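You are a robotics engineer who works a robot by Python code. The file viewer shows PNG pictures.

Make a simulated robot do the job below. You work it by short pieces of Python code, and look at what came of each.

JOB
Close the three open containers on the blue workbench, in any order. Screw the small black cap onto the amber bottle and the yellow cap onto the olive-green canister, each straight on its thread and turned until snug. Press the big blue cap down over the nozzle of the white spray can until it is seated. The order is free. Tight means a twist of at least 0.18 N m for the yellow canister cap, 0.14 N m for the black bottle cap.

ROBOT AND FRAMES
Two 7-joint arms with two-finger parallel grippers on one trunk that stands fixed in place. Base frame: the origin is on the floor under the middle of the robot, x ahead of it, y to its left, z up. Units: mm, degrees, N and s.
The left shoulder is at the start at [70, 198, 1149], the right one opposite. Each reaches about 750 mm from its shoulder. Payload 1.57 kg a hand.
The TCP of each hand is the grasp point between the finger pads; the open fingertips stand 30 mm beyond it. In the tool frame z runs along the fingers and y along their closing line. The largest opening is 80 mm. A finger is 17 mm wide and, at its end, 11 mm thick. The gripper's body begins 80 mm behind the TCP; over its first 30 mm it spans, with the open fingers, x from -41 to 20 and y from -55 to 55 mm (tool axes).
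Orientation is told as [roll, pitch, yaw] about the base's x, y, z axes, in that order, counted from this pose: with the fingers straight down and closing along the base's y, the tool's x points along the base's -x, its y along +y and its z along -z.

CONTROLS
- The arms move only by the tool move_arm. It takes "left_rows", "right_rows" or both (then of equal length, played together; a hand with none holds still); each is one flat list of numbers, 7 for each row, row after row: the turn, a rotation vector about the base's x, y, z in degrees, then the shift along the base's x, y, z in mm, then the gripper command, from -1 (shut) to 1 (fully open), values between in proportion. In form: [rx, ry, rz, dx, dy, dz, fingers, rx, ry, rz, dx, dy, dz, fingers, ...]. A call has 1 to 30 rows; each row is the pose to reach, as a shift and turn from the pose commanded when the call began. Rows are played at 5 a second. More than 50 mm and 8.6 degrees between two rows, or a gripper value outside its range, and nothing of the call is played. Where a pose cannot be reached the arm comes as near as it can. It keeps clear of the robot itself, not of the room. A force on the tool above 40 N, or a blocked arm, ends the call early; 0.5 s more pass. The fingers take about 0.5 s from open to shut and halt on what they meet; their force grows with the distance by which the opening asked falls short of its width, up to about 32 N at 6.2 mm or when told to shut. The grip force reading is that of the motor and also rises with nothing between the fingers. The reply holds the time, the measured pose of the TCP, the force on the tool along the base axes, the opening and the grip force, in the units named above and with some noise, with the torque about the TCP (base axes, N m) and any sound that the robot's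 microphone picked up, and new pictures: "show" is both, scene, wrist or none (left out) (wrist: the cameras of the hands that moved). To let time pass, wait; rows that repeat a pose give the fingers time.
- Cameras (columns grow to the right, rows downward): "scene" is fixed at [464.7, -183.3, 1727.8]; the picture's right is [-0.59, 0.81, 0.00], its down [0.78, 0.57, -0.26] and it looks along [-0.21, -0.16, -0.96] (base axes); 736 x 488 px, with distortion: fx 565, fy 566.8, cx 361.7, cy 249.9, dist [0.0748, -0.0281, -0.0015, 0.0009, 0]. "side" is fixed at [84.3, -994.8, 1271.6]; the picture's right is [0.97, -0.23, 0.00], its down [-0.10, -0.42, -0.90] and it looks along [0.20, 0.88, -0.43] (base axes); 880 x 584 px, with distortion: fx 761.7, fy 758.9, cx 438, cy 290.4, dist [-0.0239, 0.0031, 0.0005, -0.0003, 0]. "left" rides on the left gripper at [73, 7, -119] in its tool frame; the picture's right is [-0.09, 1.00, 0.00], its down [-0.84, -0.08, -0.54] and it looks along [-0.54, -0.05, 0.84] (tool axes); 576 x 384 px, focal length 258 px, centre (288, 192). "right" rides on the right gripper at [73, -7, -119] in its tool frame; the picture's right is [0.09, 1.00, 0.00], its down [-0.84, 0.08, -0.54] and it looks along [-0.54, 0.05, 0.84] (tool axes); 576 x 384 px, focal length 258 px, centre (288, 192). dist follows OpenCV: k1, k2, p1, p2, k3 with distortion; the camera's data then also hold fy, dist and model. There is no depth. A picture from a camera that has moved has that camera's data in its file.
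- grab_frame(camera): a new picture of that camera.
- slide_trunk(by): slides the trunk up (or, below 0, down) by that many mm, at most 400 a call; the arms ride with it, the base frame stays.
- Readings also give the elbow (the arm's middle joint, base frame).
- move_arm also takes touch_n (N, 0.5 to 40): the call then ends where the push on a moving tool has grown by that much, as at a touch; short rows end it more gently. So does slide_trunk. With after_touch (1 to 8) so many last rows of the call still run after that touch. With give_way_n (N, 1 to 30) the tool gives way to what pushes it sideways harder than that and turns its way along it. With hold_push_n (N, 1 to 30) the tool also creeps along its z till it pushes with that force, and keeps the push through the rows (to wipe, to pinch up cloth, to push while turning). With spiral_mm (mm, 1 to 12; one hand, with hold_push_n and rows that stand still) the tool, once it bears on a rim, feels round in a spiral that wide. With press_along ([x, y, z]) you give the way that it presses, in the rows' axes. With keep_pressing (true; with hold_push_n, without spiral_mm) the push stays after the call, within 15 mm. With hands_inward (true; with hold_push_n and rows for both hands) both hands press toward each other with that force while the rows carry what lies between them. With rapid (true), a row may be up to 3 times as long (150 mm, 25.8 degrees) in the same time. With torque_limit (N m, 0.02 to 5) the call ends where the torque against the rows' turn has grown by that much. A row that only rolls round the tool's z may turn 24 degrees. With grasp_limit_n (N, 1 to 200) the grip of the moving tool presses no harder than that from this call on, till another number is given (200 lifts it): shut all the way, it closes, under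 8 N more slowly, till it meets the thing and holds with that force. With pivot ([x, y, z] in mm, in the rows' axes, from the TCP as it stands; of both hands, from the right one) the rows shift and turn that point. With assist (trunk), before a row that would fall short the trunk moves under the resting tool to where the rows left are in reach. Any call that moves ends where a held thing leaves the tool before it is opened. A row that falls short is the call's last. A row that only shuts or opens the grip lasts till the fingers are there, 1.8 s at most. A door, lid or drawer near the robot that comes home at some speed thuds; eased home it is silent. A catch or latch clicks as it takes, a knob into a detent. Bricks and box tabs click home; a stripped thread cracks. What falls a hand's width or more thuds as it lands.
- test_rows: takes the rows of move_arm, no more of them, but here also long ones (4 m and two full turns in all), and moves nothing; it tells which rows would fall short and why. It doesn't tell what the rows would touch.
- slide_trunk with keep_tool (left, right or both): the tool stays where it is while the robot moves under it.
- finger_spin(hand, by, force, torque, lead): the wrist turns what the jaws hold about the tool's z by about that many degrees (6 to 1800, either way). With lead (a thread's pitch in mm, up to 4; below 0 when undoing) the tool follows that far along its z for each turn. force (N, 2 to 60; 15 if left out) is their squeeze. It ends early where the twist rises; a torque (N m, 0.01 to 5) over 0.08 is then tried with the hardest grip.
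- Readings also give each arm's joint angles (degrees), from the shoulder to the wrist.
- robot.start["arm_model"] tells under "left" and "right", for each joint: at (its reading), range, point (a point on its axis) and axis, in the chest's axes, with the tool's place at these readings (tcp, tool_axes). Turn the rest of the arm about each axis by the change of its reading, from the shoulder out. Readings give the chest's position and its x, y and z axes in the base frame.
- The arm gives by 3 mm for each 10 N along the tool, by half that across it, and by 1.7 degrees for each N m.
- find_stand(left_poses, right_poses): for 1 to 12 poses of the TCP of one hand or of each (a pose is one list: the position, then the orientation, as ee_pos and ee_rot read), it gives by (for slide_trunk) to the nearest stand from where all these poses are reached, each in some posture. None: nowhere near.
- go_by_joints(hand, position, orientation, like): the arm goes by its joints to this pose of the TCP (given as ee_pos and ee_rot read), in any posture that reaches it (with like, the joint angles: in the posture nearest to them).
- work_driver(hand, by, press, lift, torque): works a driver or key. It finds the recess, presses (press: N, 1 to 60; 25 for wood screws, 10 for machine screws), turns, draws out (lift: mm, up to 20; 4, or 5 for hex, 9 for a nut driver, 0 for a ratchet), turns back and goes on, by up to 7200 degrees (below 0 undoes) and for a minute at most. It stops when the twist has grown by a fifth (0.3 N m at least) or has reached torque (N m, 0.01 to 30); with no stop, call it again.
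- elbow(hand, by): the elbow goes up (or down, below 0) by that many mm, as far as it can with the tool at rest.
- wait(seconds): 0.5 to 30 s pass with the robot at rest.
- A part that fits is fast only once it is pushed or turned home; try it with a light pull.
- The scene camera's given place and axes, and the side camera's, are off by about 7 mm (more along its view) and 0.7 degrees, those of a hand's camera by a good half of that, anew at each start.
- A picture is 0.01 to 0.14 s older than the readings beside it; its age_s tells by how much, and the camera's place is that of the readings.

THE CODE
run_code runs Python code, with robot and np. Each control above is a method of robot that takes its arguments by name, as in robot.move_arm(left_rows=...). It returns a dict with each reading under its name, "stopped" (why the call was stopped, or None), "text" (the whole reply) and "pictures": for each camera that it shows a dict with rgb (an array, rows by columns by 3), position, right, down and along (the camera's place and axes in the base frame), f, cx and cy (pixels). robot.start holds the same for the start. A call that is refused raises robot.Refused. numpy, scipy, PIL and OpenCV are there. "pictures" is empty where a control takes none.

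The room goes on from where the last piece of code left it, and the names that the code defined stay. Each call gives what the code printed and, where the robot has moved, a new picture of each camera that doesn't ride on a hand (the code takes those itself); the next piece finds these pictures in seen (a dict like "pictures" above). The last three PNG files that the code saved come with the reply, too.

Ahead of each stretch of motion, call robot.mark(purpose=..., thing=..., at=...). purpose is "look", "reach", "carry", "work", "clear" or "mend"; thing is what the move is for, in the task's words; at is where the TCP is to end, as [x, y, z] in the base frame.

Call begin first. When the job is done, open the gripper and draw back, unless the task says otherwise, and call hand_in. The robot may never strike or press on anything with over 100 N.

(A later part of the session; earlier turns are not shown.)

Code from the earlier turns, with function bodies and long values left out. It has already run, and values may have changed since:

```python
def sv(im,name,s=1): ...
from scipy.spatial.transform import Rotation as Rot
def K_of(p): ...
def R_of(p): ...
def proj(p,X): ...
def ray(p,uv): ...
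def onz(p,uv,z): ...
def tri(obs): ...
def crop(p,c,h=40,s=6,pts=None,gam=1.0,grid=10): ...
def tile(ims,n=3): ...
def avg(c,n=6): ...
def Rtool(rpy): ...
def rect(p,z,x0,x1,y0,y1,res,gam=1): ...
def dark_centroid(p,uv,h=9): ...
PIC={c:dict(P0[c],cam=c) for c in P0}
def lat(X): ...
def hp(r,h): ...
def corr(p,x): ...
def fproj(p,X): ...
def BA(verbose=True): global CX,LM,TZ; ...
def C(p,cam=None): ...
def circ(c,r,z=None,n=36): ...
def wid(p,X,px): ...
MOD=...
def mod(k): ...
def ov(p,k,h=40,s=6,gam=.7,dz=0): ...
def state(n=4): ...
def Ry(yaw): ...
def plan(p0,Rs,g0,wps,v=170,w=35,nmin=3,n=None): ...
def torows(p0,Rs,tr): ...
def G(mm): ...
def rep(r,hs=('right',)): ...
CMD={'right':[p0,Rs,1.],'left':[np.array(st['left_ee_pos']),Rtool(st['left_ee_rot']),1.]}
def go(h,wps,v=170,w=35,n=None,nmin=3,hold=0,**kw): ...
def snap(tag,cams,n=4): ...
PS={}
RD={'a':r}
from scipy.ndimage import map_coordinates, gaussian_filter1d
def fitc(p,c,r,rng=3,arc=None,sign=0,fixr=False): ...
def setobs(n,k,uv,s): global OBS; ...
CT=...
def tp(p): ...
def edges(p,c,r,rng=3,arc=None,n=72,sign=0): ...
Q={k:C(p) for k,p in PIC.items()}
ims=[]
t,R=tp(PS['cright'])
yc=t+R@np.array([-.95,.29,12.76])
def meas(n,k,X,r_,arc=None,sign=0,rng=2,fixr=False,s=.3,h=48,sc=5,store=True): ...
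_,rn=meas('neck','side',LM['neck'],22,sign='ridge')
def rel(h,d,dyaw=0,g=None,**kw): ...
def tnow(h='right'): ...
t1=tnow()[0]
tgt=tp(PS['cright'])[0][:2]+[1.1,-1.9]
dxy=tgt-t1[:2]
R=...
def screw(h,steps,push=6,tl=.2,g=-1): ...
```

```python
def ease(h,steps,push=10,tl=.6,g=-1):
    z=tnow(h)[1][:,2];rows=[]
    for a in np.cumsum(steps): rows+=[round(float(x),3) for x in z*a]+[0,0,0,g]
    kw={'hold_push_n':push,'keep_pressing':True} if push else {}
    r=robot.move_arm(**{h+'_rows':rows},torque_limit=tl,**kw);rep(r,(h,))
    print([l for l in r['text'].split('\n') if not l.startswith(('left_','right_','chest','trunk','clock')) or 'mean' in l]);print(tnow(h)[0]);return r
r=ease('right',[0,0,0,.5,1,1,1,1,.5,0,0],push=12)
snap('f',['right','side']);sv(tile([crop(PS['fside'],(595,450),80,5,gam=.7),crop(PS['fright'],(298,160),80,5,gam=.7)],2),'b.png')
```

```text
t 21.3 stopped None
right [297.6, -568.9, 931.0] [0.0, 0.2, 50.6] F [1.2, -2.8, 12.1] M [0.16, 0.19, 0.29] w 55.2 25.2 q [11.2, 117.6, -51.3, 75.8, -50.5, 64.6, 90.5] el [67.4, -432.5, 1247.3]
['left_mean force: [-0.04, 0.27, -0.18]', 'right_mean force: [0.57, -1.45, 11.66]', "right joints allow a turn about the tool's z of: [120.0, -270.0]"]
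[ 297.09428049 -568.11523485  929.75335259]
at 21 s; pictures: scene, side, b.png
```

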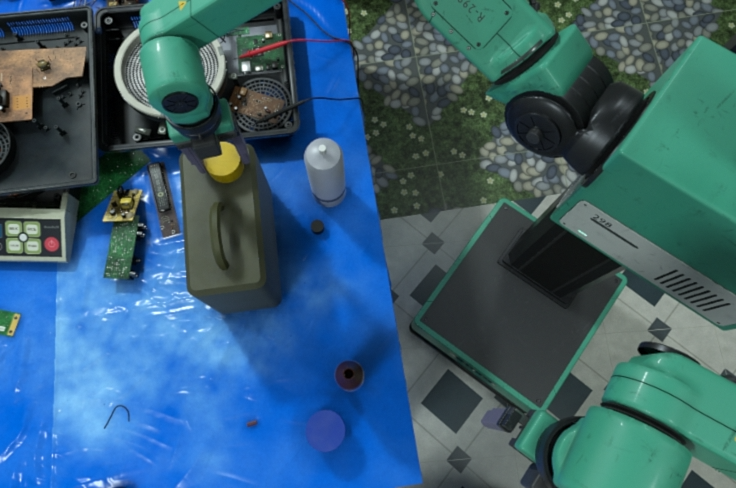

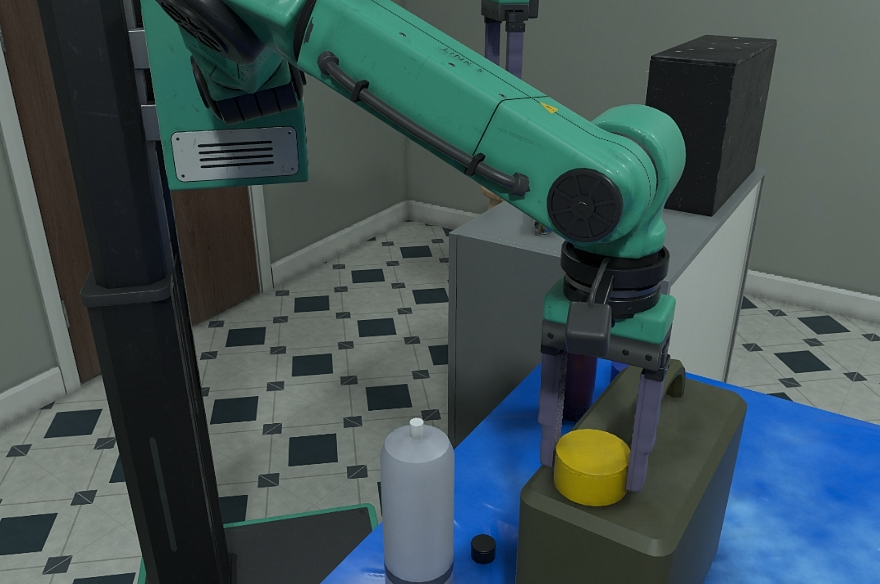

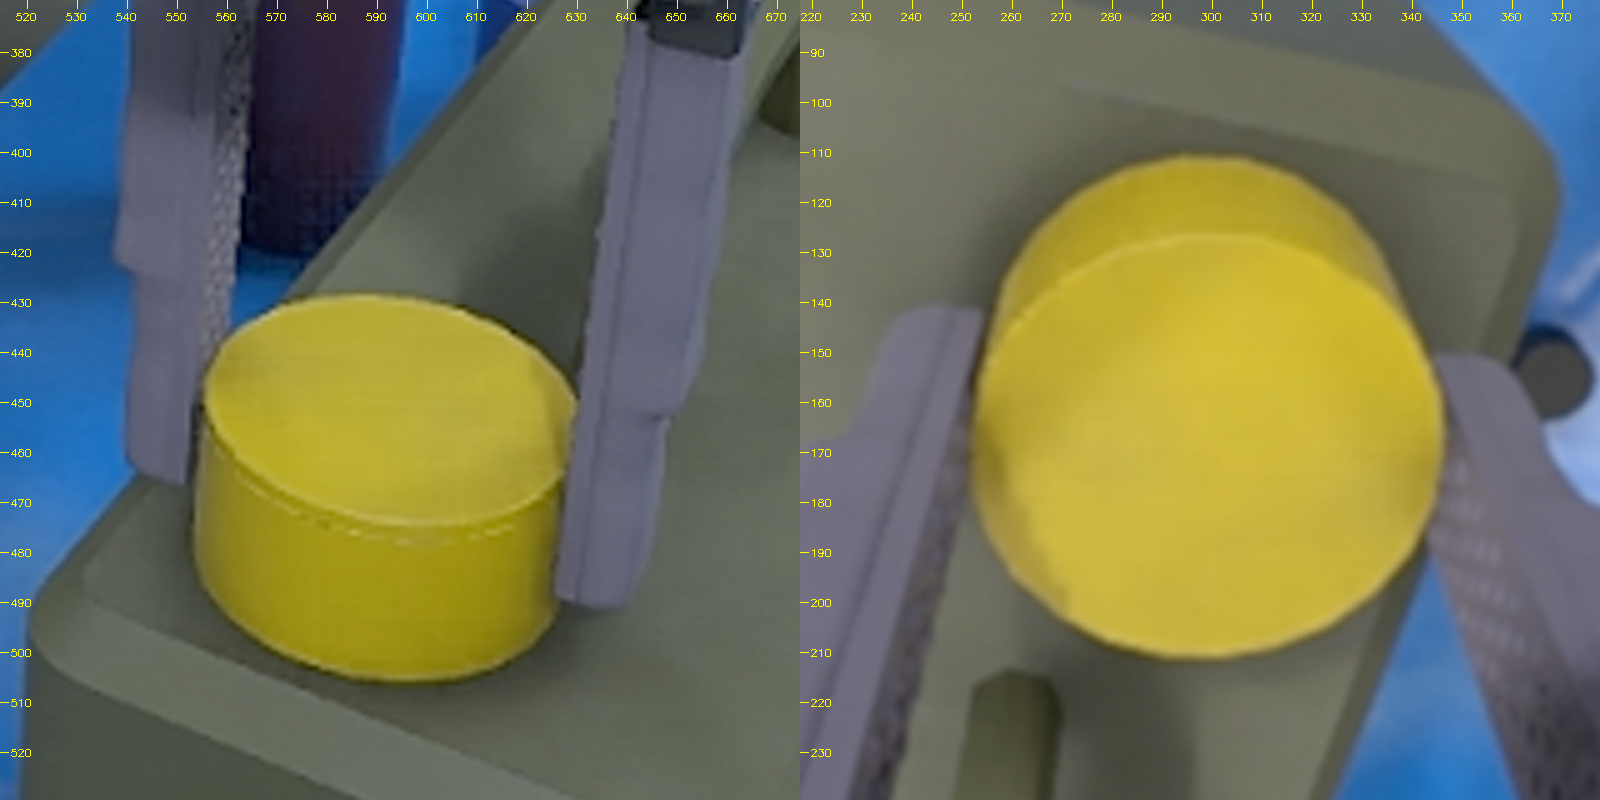

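```python
def box(lo,hi,n=6):
    pts=[]
    for ax in range(3):
        o=[i for i in range(3) if i!=ax]
        for a in(lo[o[0]],hi[o[0]]):
            for b in(lo[o[1]],hi[o[1]]):
                for t in np.linspace(lo[ax],hi[ax],max(3,int((hi[ax]-lo[ax])/3))):
                    v=np.zeros(3);v[ax]=t;v[o[0]]=a;v[o[1]]=b;pts.append(v)
    return np.array(pts)
def handpts(h,w):
    o,Rc=CT[h];cam=box([-12,-12,-24],[12,12,0])@Rc+o
    return {'rail':box([-20,-45,-112],[20,45,-80]),'motor':box([-41,-17,-118],[-20,17,-80]),'fl':np.vstack([circ([0,0,0],33,-120),circ([0,0,0],36,-140),circ([0,0,0],36,-152)]),'cam':cam,
      'fing':np.vstack([box([-9,w/2,-80],[9,w/2+14,30]),box([-9,-w/2-14,-80],[9,-w/2,30])])}
ims=[]
for tag,c in(('f',(605,310)),('c',(585,200))):
    t,R=tp(PS[tag+'right']);q=C(PS[tag+'side']);H=handpts('right',55)
    ims.append(crop(q,c,110,4,pts=fproj(q,np.vstack([H[k] for k in H if k!='fing'])@R.T+t),gam=.6,grid=20))
sv(tile(ims,2),'a.png')
H=handpts('right',40)
for psi in list(range(-200,-110,10))+list(range(-30,0,5))+list(range(45,75,3)):
    o={k:round(float(np.linalg.norm((v@Ry(psi).T+LM['black']-LM['noz'])[:,:2],axis=1).min()-32),1) for k,v in H.items()};print(psi,o)
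```

```text
-200 {'rail': 6.5, 'motor': 5.6, 'fl': 9.0, 'cam': 98.4, 'fing': 19.8}
-190 {'rail': 14.0, 'motor': 1.7, 'fl': 9.0, 'cam': 102.7, 'fing': 25.3}
-180 {'rail': 19.9, 'motor': 0.6, 'fl': 9.0, 'cam': 106.0, 'fing': 30.9}
-170 {'rail': 23.6, 'motor': 2.6, 'fl': 9.0, 'cam': 108.2, 'fing': 34.8}
-160 {'rail': 25.0, 'motor': 4.0, 'fl': 9.0, 'cam': 108.3, 'fing': 38.5}
-150 {'rail': 24.1, 'motor': 3.1, 'fl': 9.0, 'cam': 106.3, 'fing': 35.5}
-140 {'rail': 20.8, 'motor': 0.8, 'fl': 9.0, 'cam': 103.2, 'fing': 31.8}
-130 {'rail': 15.4, 'motor': 1.3, 'fl': 9.0, 'cam': 98.9, 'fing': 26.4}
-120 {'rail': 8.0, 'motor': 4.7, 'fl': 9.0, 'cam': 93.7, 'fing': 20.8}
-30 {'rail': 0.1, 'motor': 48.8, 'fl': 9.0, 'cam': 12.0, 'fing': 15.2}
-25 {'rail': 3.1, 'motor': 50.9, 'fl': 9.2, 'cam': 6.3, 'fing': 17.4}
-20 {'rail': 6.5, 'motor': 53.0, 'fl': 9.0, 'cam': 0.7, 'fing': 19.8}
-15 {'rail': 10.3, 'motor': 55.0, 'fl': 9.2, 'cam': -4.9, 'fing': 22.5}
-10 {'rail': 14.0, 'motor': 56.9, 'fl': 9.0, 'cam': -10.8, 'fing': 25.3}
-5 {'rail': 17.2, 'motor': 58.8, 'fl': 9.2, 'cam': -17.0, 'fing': 28.2}
45 {'rail': 18.3, 'motor': 59.5, 'fl': 9.2, 'cam': -6.1, 'fing': 29.4}
48 {'rail': 16.6, 'motor': 58.4, 'fl': 9.1, 'cam': -2.6, 'fing': 27.6}
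51 {'rail': 14.7, 'motor': 57.3, 'fl': 9.0, 'cam': 0.7, 'fing': 25.8}
54 {'rail': 12.6, 'motor': 56.2, 'fl': 9.1, 'cam': 4.1, 'fing': 24.1}
57 {'rail': 10.3, 'motor': 55.0, 'fl': 9.2, 'cam': 7.5, 'fing': 22.5}
60 {'rail': 8.0, 'motor': 53.8, 'fl': 9.0, 'cam': 10.8, 'fing': 20.8}
63 {'rail': 5.8, 'motor': 52.6, 'fl': 9.0, 'cam': 14.2, 'fing': 19.3}
66 {'rail': 3.7, 'motor': 51.3, 'fl': 9.3, 'cam': 17.6, 'fing': 17.8}
69 {'rail': 1.8, 'motor': 50.0, 'fl': 9.0, 'cam': 20.9, 'fing': 16.4}
72 {'rail': 0.1, 'motor': 48.7, 'fl': 9.0, 'cam': 24.3, 'fing': 15.2}
at 21 s; pictures: a.png
```

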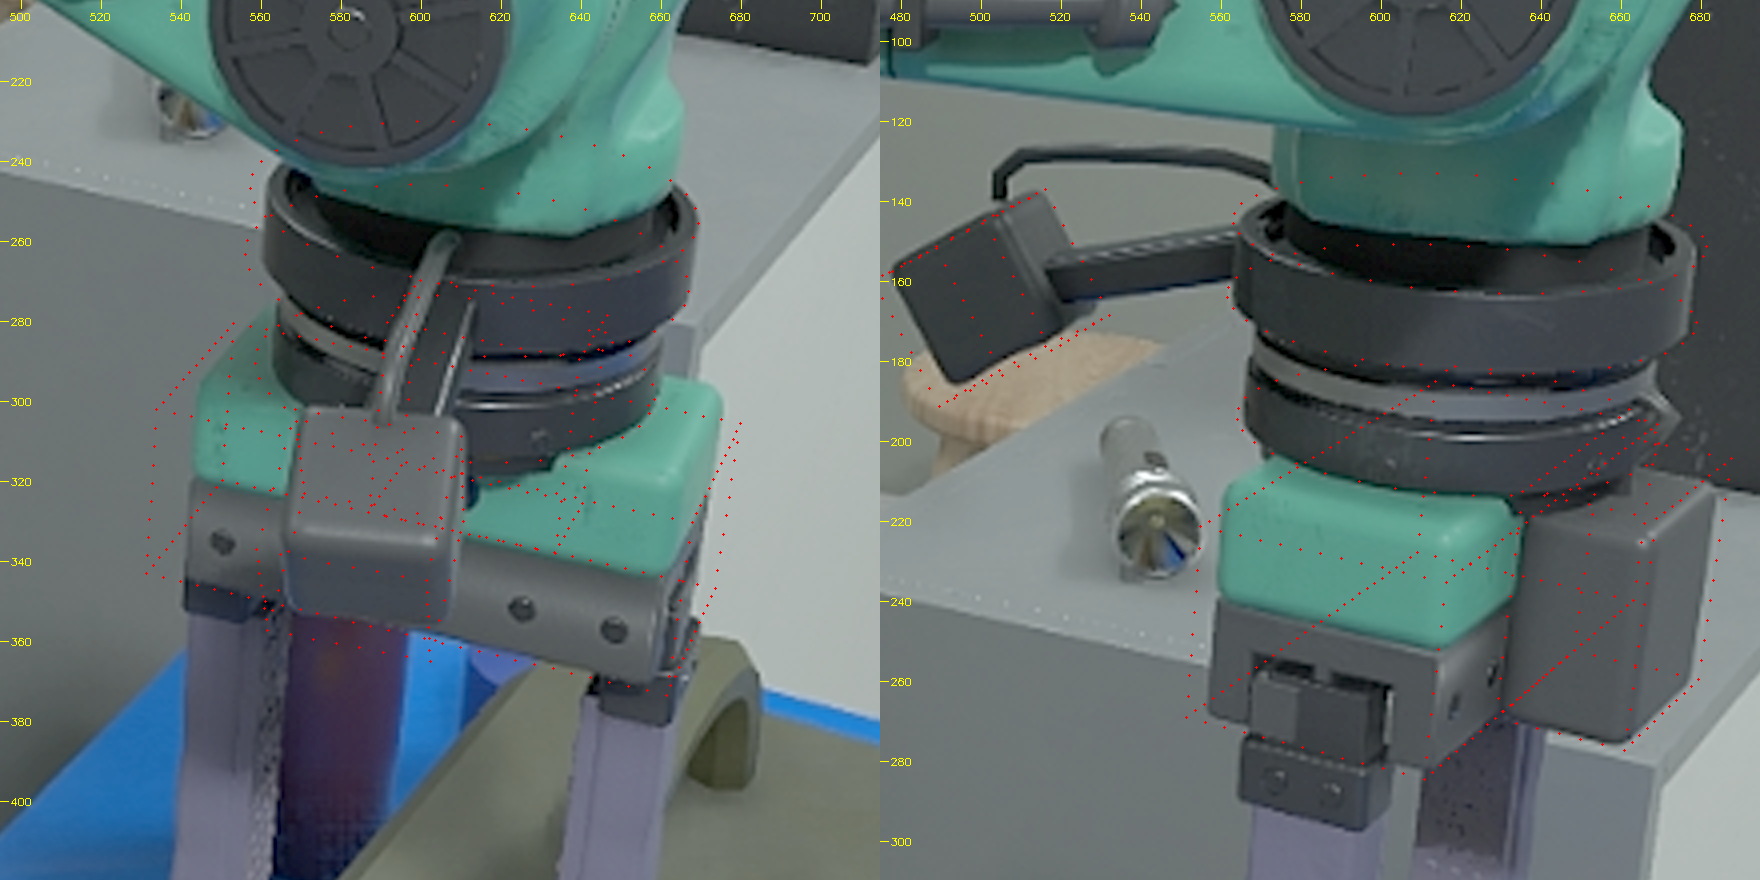

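```python
robot.mark(purpose='clear',thing='yellow cap',at=[297,-565,975])
r=robot.move_arm(right_rows=[0,0,0,0,0,0,G(72)]);rep(r)
t,R=tnow();CMD['right']=[t,R,G(72)];print(t)
robot.mark(purpose='reach',thing='small black cap',at=[256.3,-437.6,733])
r=go('right',[([296,-564,972],Ry(51),G(72)),([285,-500,990],Ry(55),G(58)),([262,-440,945],Ry(59),G(44)),([257,-437.3,805],Ry(60),G(42))],v=170)
RD['g']=r;snap('g',['right','side','scene']);sv(PS['gright']['rgb'],'a.png',2);print(tp(PS['gright'])[0])
PIC['gright']=PS['gright'];ims=[];meas('black','gright',LM['black'],12.25,rng=3);sv(ims[0],'b.png');BA()
```

```text
t 22.2 stopped None
right [297.5, -568.4, 924.5] [0.1, 0.2, 50.1] F [1.2, 0.2, -0.5] M [-0.01, -0.01, -0.02] w 72.2 0.1 q [11.2, 117.4, -51.8, 76.4, -50.6, 63.7, 91.3] el [67.4, -432.5, 1247.3]
[ 297.61715098 -568.05680697  924.9775334 ]
t 25.2 stopped None
right [255.0, -438.6, 804.0] [0.0, 0.0, 59.6] F [-0.3, -1.0, -0.1] M [0.03, 0.01, 0.01] w 41.0 0.0 q [8.0, 115.9, -60.7, 106.1, -68.7, 36.7, 109.2] el [71.3, -433.0, 1235.8]
[ 253.9657007  -437.56951212  803.5620867 ]
black gright [ 254.1 -437.2  714.4] 12.32 [295.4 128.1] 0.15
scene [ 0.31  0.06  0.26  3.74 -0.96  8.21]
side [ 0.07  0.39  0.21 -0.22  0.31  0.32]
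left [ 0.66  0.03  0.56 -0.7  -2.26 -4.43]
right [ 0.08 -0.08  0.36 -6.67  2.04 -0.85]
[402.2 -96.9 225.1 -15.4   7.8  30.  698.7] cost 31.23453315711277
black [ 255.1 -437.8  714.7] [0.4 0.4 1. ]
blue [ 529.7 -205.   752.1] [0.8 0.7 1.6]
bot [ 438.2 -222.6  858.6] [0.6 0.6 1. ]
cab1 [395.9 308.5 756.9] [1.2 2.3 2. ]
cab2 [407.8 295.8 757.4] [1.2 2.2 1.9]
neck [ 297.6 -567.5  914.8] [0.4 0.4 1. ]
noz [ 183.6 -465.4  891.9] [0.4 0.5 1. ]
red [ 598.6 -314.2  701.5] [1.  0.8 1.3]
tc [501.3 -24.6 698.7] [1.2 1.  1.7]
w1 [ 751.2 -510.5  699.3] [1.3 1.3 1.6]
w2 [ 718.6 -485.2  699.5] [1.2 1.2 1.5]
yc [ 296.5 -565.7  986.5] [0.4 0.4 1. ]
yel [ 354.  -352.5  727.8] [0.5 0.6 1.6]
[('left', array([ 1.9,  0.1,  1.6, -0.2, -0.8, -1.1])), ('right', array([ 0.2, -0.2,  1. , -2.2,  0.7, -0.2])), (('neck', 'right'), array([-0.1,  2. ])), (('tip', 'right'), array([2.5, 0.5])), (('tip', 'side'), array([ 0.1, -2.3]))]
at 25 s; pictures: scene, side, a.png, b.png
```

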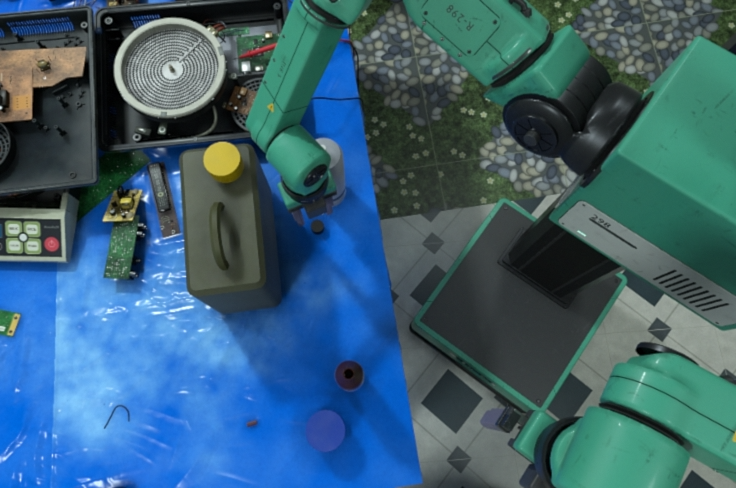

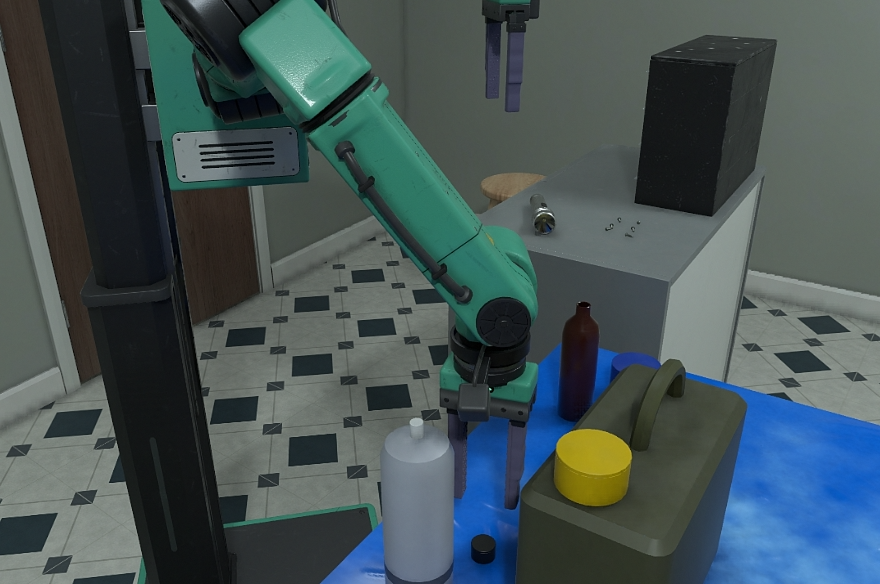

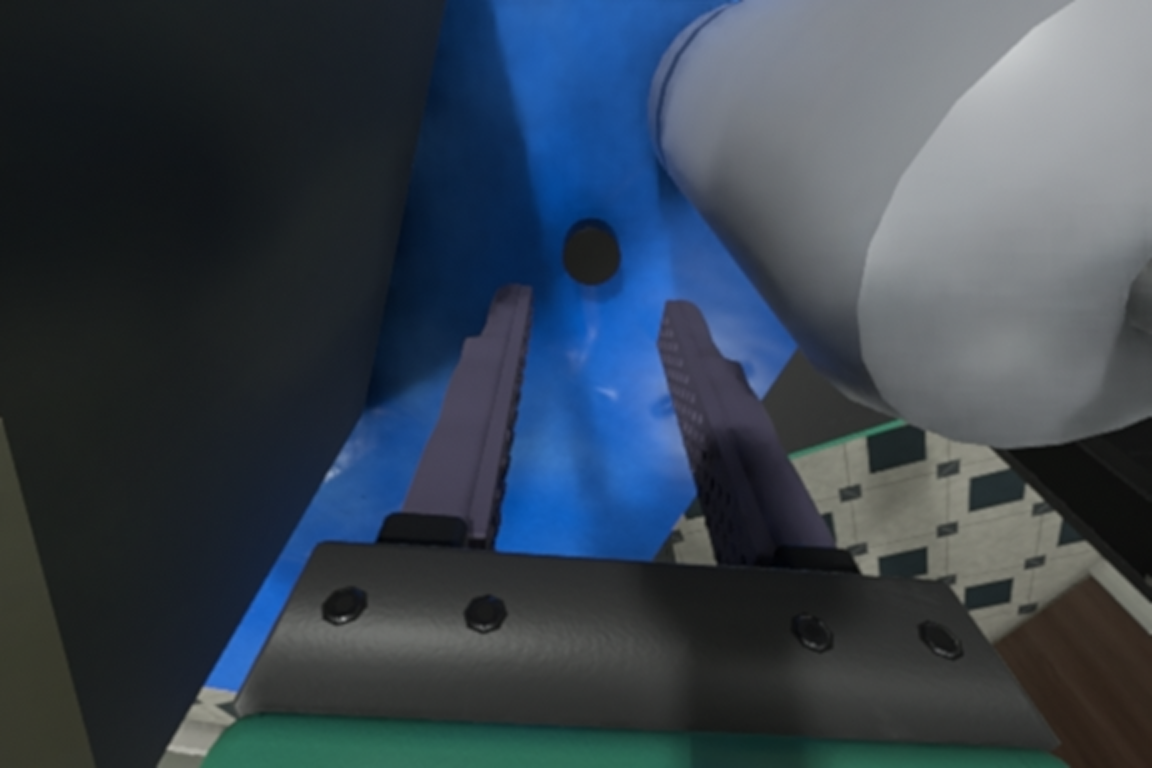

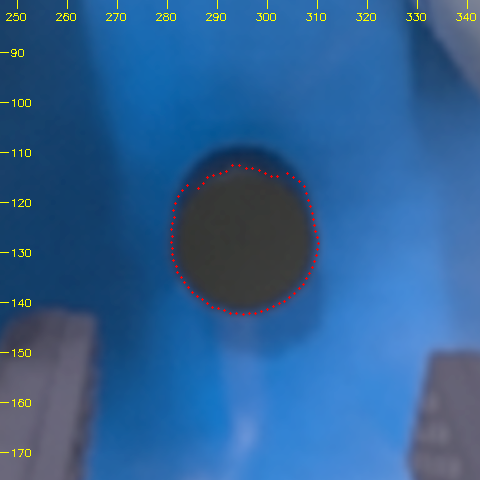

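```python
import inspect
r=rel('right',[.5,.2,-71.3],v=70);print(tnow()[0])
snap('h',['right']);PIC['hright']=PS['hright'];ims=[];c,_=meas('black','hright',LM['black'],12.25,rng=4)
t,R=tp(PS['hright']);off=R.T@(c-t);print(off)
if r['stopped'] is None and abs(off[0])<2 and abs(off[1])<3:
    r=robot.move_arm(right_rows=[0,0,0,0,0,0,-1],grasp_limit_n=30);CMD['right'][2]=-1;rep(r)
snap('i',['right','side']);sv(tile([crop(PS['hright'],(298,155),50,8,gam=.6),crop(PS['iright'],(298,155),50,8,gam=.6)],2),'b.png')
```

```text
t 27.3 stopped None
right [257.6, -437.1, 732.4] [0.0, 0.0, 59.6] F [-0.4, -0.2, -0.4] M [-0.01, -0.02, -0.01] w 41.0 0.0 q [1.2, 100.9, -56.1, 95.6, -79.1, 35.0, 114.4] el [86.6, -449.8, 1176.0]
[ 256.84068368 -435.49416849  734.36763596]
black hright [ 254.9 -436.1  714.7] 12.39 [301.9 164.1] 0.17
[ 1.51345026  1.42307386 19.69342623]
t 27.8 stopped None
right [257.8, -437.1, 732.6] [0.1, 0.0, 59.6] F [-0.7, 0.4, 0.5] M [0.03, 0.02, 0.01] w 23.7 31.8 q [1.2, 100.9, -56.0, 95.5, -79.0, 35.2, 114.2] el [86.3, -448.6, 1175.1]
at 28 s; pictures: scene, side, b.png
```

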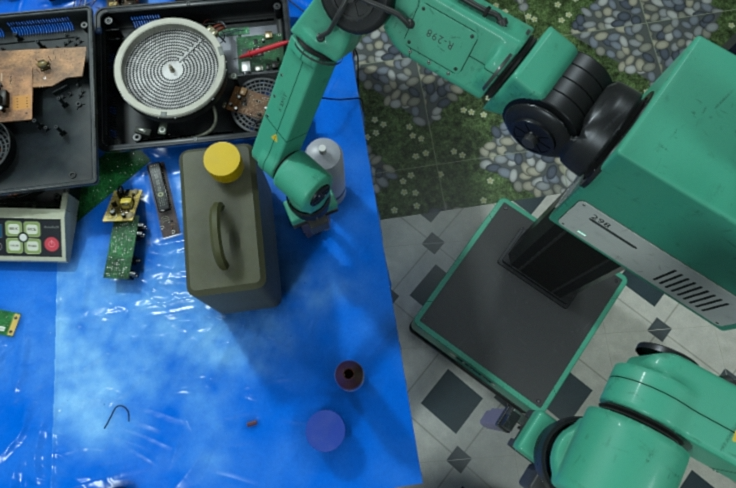

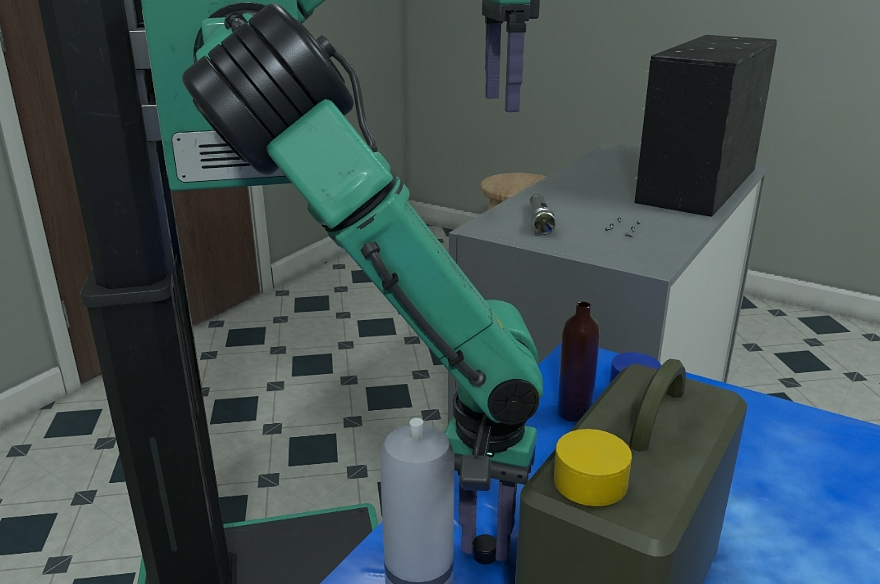

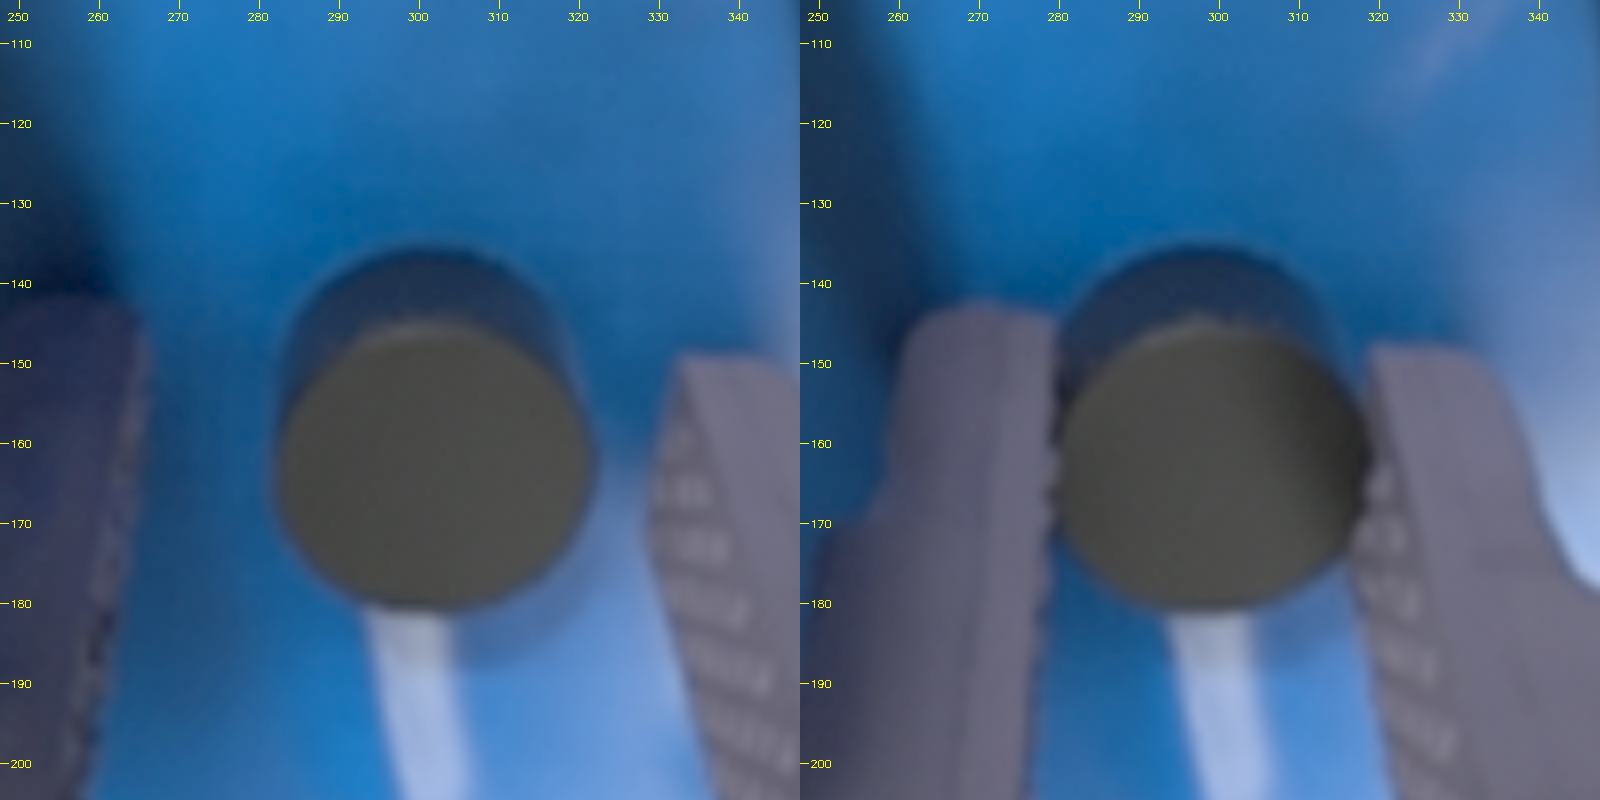

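```python
PIC['iright']=PS['iright'];ims=[];t,R=tp(PS['iright']);c,_=meas('bk','iright',t+R@np.array([1.4,0,19.7]),12.35,rng=2,store=False);BKOFF=R.T@(c-t);print(BKOFF);del PIC['iright']
def Rside(az,pitch):
    a,b=np.radians([az,pitch]);z=np.array([np.cos(a)*np.cos(b),np.sin(a)*np.cos(b),-np.sin(b)]);y=np.array([-np.sin(a),np.cos(a),0]);return np.stack([np.cross(y,z),y,z],1)
RL=Rside(-55,22);GL=np.array([438.2,-222.6,785])-RL[:,2]*6
CMD['right'][0]=np.array([257.3,-436.5,733.4]);CMD['right'][1]=Ry(59.8)
wr=[([259,-436,850],Ry(60),-1),([290,-400,925],Ry(140),-1),([375,-298,950],Ry(250),-1),([432,-230,938],Ry(345),-1),([438.2-(Ry(0)@BKOFF)[0],-222.6,916],Ry(360),-1)]
wl=[([378,-105,900],Rside(-40,42),1),(GL-RL[:,2]*100+[0,0,5],Rside(-54,24),1),(GL-RL[:,2]*62,RL,G(72))]
A=lambda w:[(np.array(a,float),b,c) for a,b,c in w]
trR=plan(*CMD['right'],A(wr),v=130,w=70,n=30);trL=plan(*CMD['left'],A(wl),v=170,w=35,n=26);trL=[tuple(CMD['left'])]*4+trL
rr_=torows(*CMD['right'][:2],trR);rl_=torows(*CMD['left'][:2],trL)
print(np.reshape(rr_,(-1,7)).round(1)[:,2:6]);print(RL.round(2))
print(robot.test_rows(left_rows=rl_,right_rows=rr_)['text'])
```

```text
bk iright [ 256.9 -436.9  714.8] 12.49 [298.7 164. ] 0.16
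[ 1.39259617 -0.5313505  19.69958693]
[[ 0.000e+00  0.000e+00  0.000e+00  9.700e+00]
 [ 0.000e+00  1.000e-01  0.000e+00  2.860e+01]
 [ 1.000e-01  3.000e-01  1.000e-01  5.550e+01]
 [ 1.000e-01  7.000e-01  2.000e-01  7.990e+01]
 [ 2.000e-01  1.200e+00  3.000e-01  1.013e+02]
 [ 2.200e+00  1.800e+00  6.000e-01  1.191e+02]
 [ 1.510e+01  3.900e+00  2.600e+00  1.351e+02]
 [ 2.810e+01  7.700e+00  7.000e+00  1.502e+02]
 [ 4.110e+01  1.300e+01  1.320e+01  1.638e+02]
 [ 5.400e+01  1.920e+01  2.050e+01  1.756e+02]
 [ 6.700e+01  2.590e+01  2.840e+01  1.850e+02]
 [ 7.990e+01  3.260e+01  3.630e+01  1.915e+02]
 [ 9.290e+01  4.000e+01  4.510e+01  1.963e+02]
 [ 1.058e+02  4.900e+01  5.580e+01  2.007e+02]
 [ 1.188e+02  5.910e+01  6.800e+01  2.048e+02]
 [ 1.318e+02  7.000e+01  8.100e+01  2.084e+02]
 [ 1.447e+02  8.120e+01  9.460e+01  2.115e+02]
 [ 1.577e+02  9.240e+01  1.081e+02  2.139e+02]
 [ 1.706e+02  1.031e+02  1.210e+02  2.156e+02]
 [-1.764e+02  1.131e+02  1.330e+02  2.165e+02]
 [-1.635e+02  1.219e+02  1.436e+02  2.166e+02]
 [-1.505e+02  1.304e+02  1.539e+02  2.162e+02]
 [-1.375e+02  1.385e+02  1.640e+02  2.155e+02]
 [-1.246e+02  1.464e+02  1.737e+02  2.143e+02]
 [-1.116e+02  1.541e+02  1.831e+02  2.126e+02]
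 [-9.870e+01  1.615e+02  1.919e+02  2.104e+02]
 [-8.570e+01  1.688e+02  2.001e+02  2.075e+02]
 [-7.280e+01  1.758e+02  2.076e+02  2.034e+02]
 [-6.410e+01  1.802e+02  2.119e+02  1.904e+02]
 [-5.980e+01  1.823e+02  2.139e+02  1.826e+02]]
[[-0.21  0.82  0.53]
 [ 0.31  0.57 -0.76]
 [-0.93  0.   -0.37]]
right hand would fall short: row 20, 21, 22, 23, 24, 25, 26, 27, 28, 29, 30 (row 20: joint 2, 7 at its end (1 is at the shoulder); short by 6.0 mm and 122.0 degrees; another posture of the arm reaches the last pose; with assist the robot looks for a place from which the rows are in reach)
at 28 s; pictures: scene, side
```

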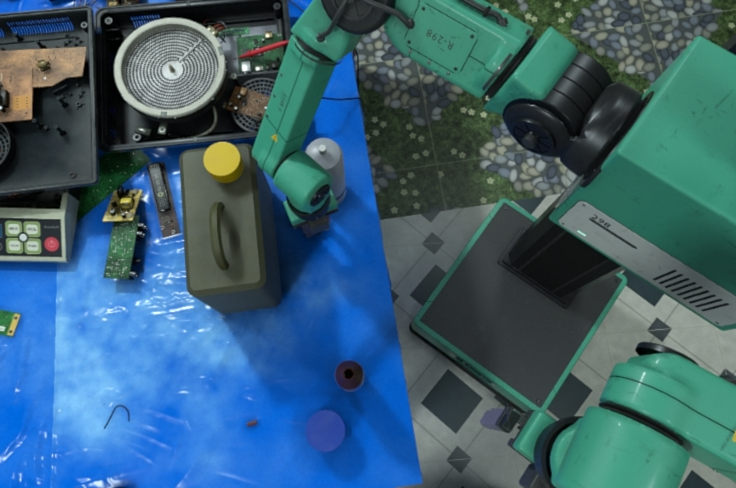

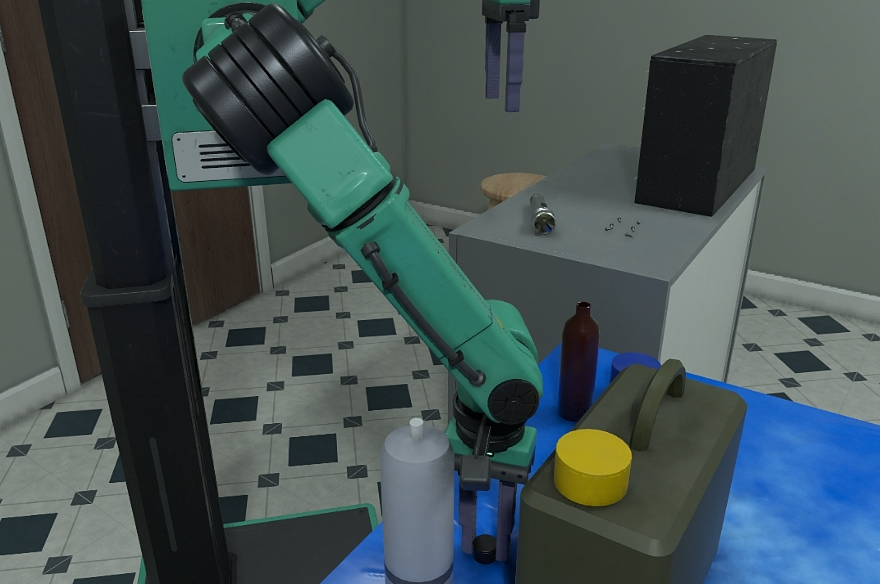

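```python
def torows(p0,Rs,tr):
    rows=[];prev=np.zeros(3)
    for p,R,g in tr:
        v=np.degrees(Rot.from_matrix(R@Rs.T).as_rotvec());n=np.linalg.norm(v)
        if n>1e-6: v=min([v,v-360*v/n],key=lambda x:np.linalg.norm(x-prev))
        prev=v;rows+=list(v)+list(p-p0)+[g]
    return [round(float(x),3) for x in rows]
wr=[([259,-436,850],Ry(60),-1),([290,-400,922],Ry(140),-1),([378,-294,943],Ry(255),-1),([429,-234,932],Ry(332),-1),([439.6,-222.6,916],Ry(360),-1)]
trR=plan(*CMD['right'],A(wr),v=130,w=70,n=30);rr_=torows(*CMD['right'][:2],trR)
tx=robot.test_rows(left_rows=rl_,right_rows=rr_)['text'];print(tx)
if tx.startswith('every'):
    robot.mark(purpose='carry',thing='small black cap',at=[439.6,-222.6,916])
    try:
        r=robot.move_arm(left_rows=rl_,right_rows=rr_);rep(r,('left','right'));CMD['right']=list(trR[-1]);CMD['left']=list(trL[-1])
        snap('j',['right','left','side','scene']);sv(PS['jright']['rgb'],'a.png',2);sv(PS['jleft']['rgb'],'b.png',2)
    except robot.Refused as e: print('refused',e)
```

```text
every row is in reach
refused row 7 steps farther than a row can; nothing moved
at 28 s; pictures: scene, side
```

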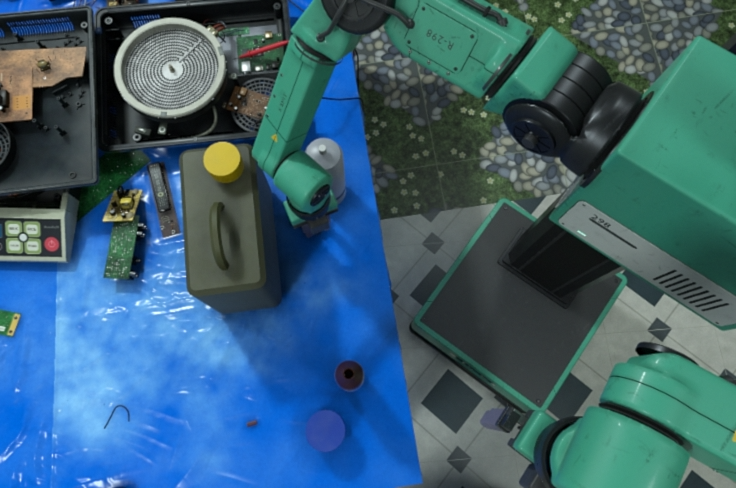

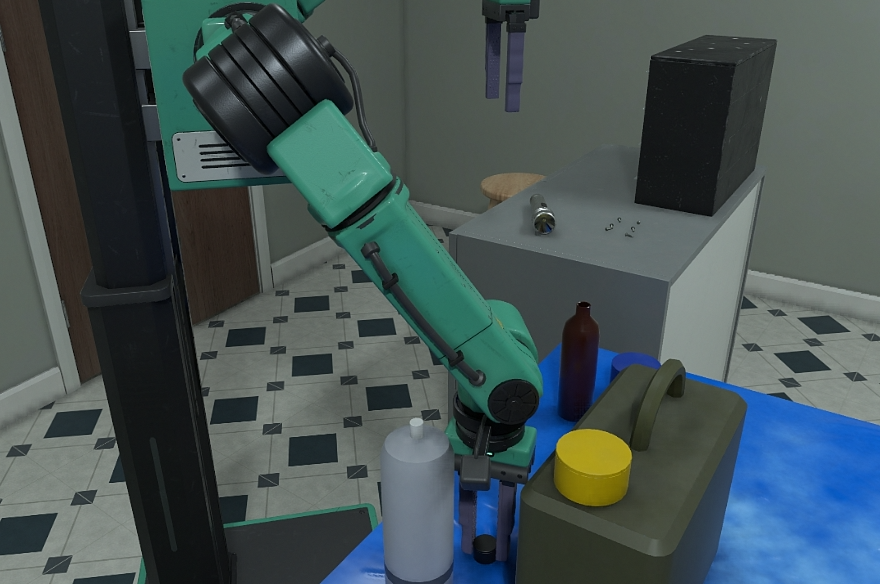

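```python
p_,R_,g_=CMD['right']
full=plan(p_,R_,g_,A(wr),v=125,w=41,n=44)
print(np.abs(np.diff(np.reshape(torows(p_,R_,full),(-1,7))[:,2])).max(),full[29][0])
rr_=torows(p_,R_,full[:30])
robot.mark(purpose='carry',thing='small black cap',at=[439.6,-222.6,916])
r=robot.move_arm(left_rows=rl_,right_rows=rr_);rep(r,('left','right'));CMD['right']=list(full[29]);CMD['left']=list(trL[-1])
snap('j',['right','left','side','scene']);sv(PS['jright']['rgb'],'a.png',2);sv(PS['jleft']['rgb'],'b.png',2);print(tnow('left')[0],CMD['left'][0],tnow()[0],CMD['right'][0])
```

```text
8.05400000000003 [ 378.21484136 -293.74466026  942.99978862]
t 34.9 stopped None
left [401.4, -169.4, 813.1] [0.2, -68.2, -55.2] F [0.9, 0.2, -0.6] M [0.04, 0.03, 0.0] w 73.0 0.1 q [63.2, 16.4, -122.0, 89.4, -45.8, -34.6, 122.0] el [284.8, 242.8, 1028.0]
right [378.7, -293.8, 942.2] [-0.1, -0.2, -104.8] F [-0.8, -0.3, 0.2] M [-0.01, 0.01, 0.01] w 23.7 31.7 q [31.3, 73.2, -22.6, 107.9, -101.0, 103.5, -51.0] el [138.2, -433.4, 1093.7]
[ 400.13384884 -170.35011086  812.58800101] [ 402.03686484 -170.95369061  810.47324835] [ 379.5077785  -292.73460013  942.5195709 ] [ 378.21484136 -293.74466026  942.99978862]
at 35 s; pictures: scene, side, a.png, b.png
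```

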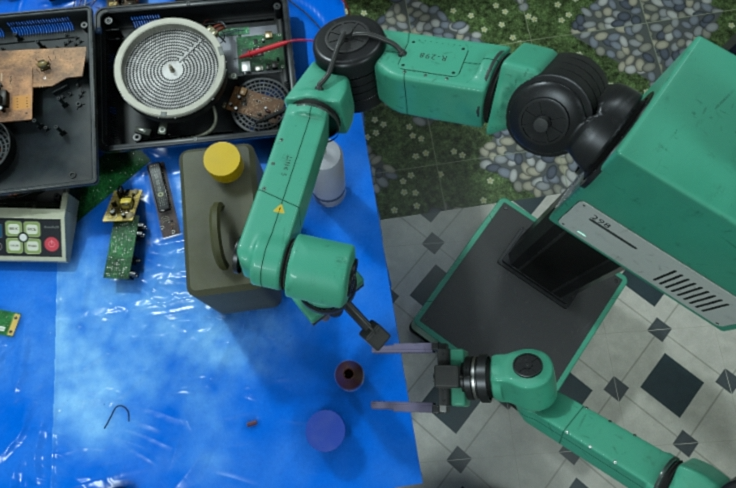

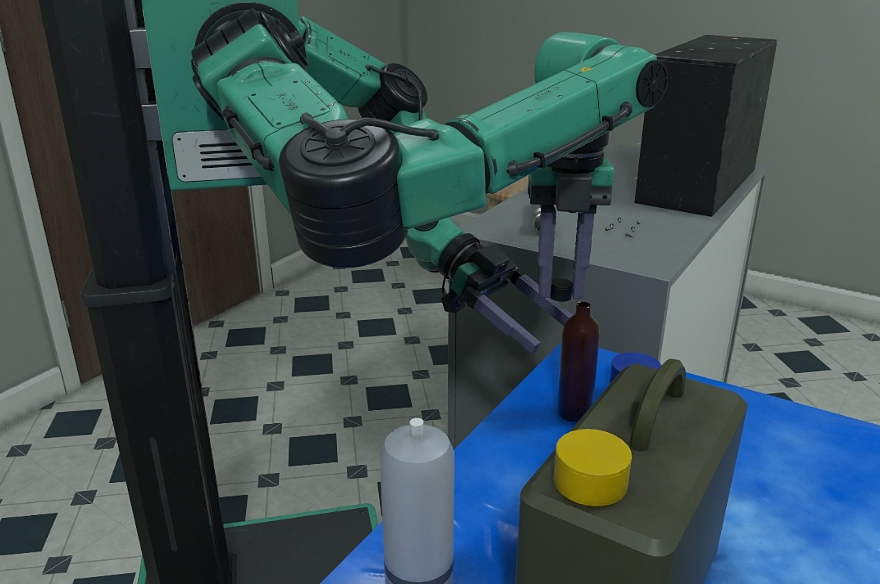

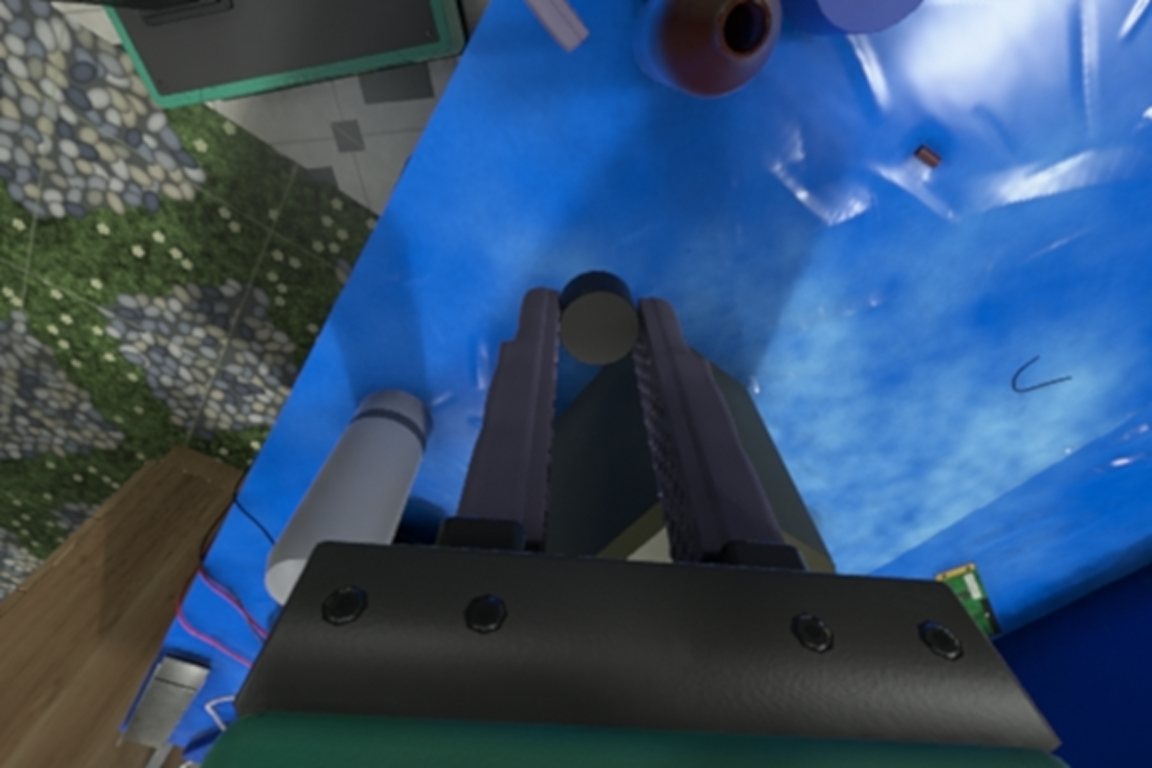

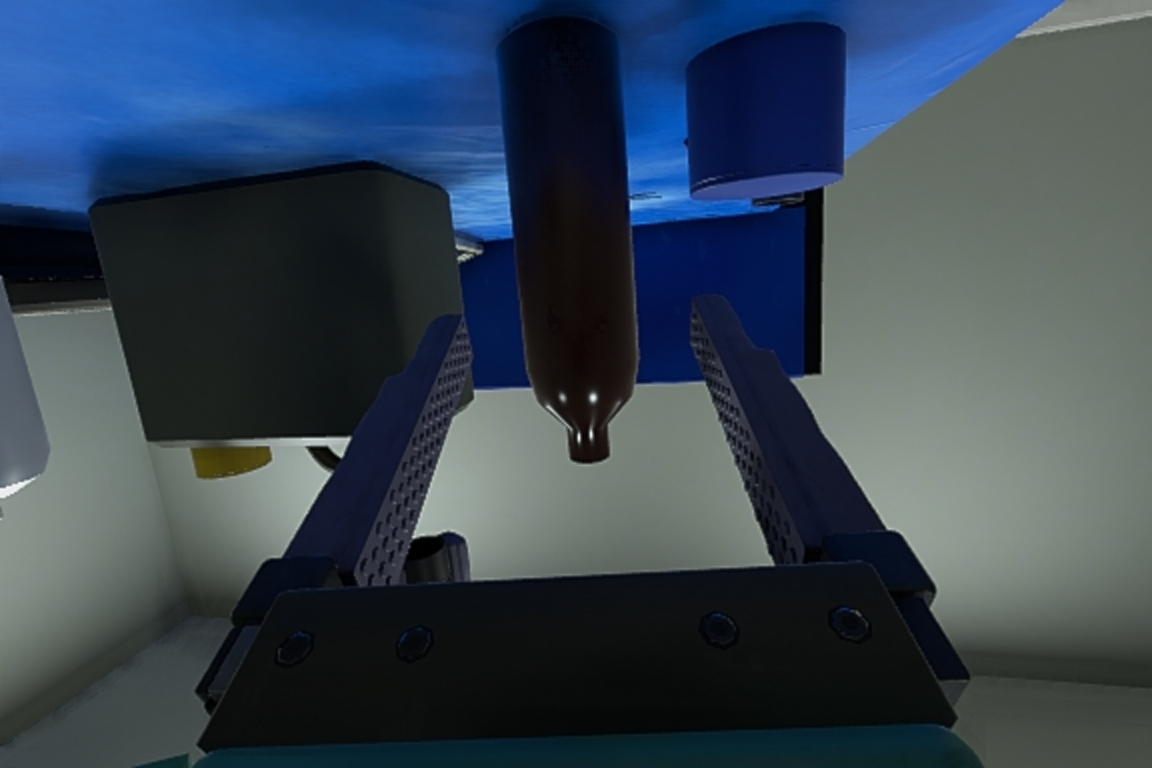

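```python
for k in('jright','jleft'):PIC[k]=PS[k]
ims=[];q=C(PS['jleft']);t,R=tp(PS['jleft'])
MOD['bot']=[(8.5,858.6),(8.5,843),(22.3,815),(22.3,699)];MOD['blue']=[(32,752),(32,699)]
qr=C(PS['jright'])
sv(tile([crop(q,(292,205),40,6,pts=fproj(q,mod('bot')),gam=.6),crop(q,(383,55),48,5,pts=fproj(q,mod('blue')),gam=.6),crop(qr,(372,20),30,8,pts=fproj(qr,mod('bot')),gam=.6),crop(qr,(464,78),20,12,pts=fproj(qr,LM['red'])),crop(qr,(520,187),20,12,pts=fproj(qr,[LM['w1'],LM['w2']])),crop(q,(280,30),40,6,pts=fproj(q,mod('bot')),gam=.6)]),'a.png')
o,v=ray(q,(294.6,229.3));X=o+v*np.dot(LM['bot']-o,v);print(X,R.T@(X-t),R.T@(LM['bot']-t))
```

```text
[ 436.0474008  -223.32744516  860.23914408] [-68.02325809  -0.81331314  41.70356675] [-66.7100556    1.34544455  42.97266583]
at 35 s; pictures: a.png
```

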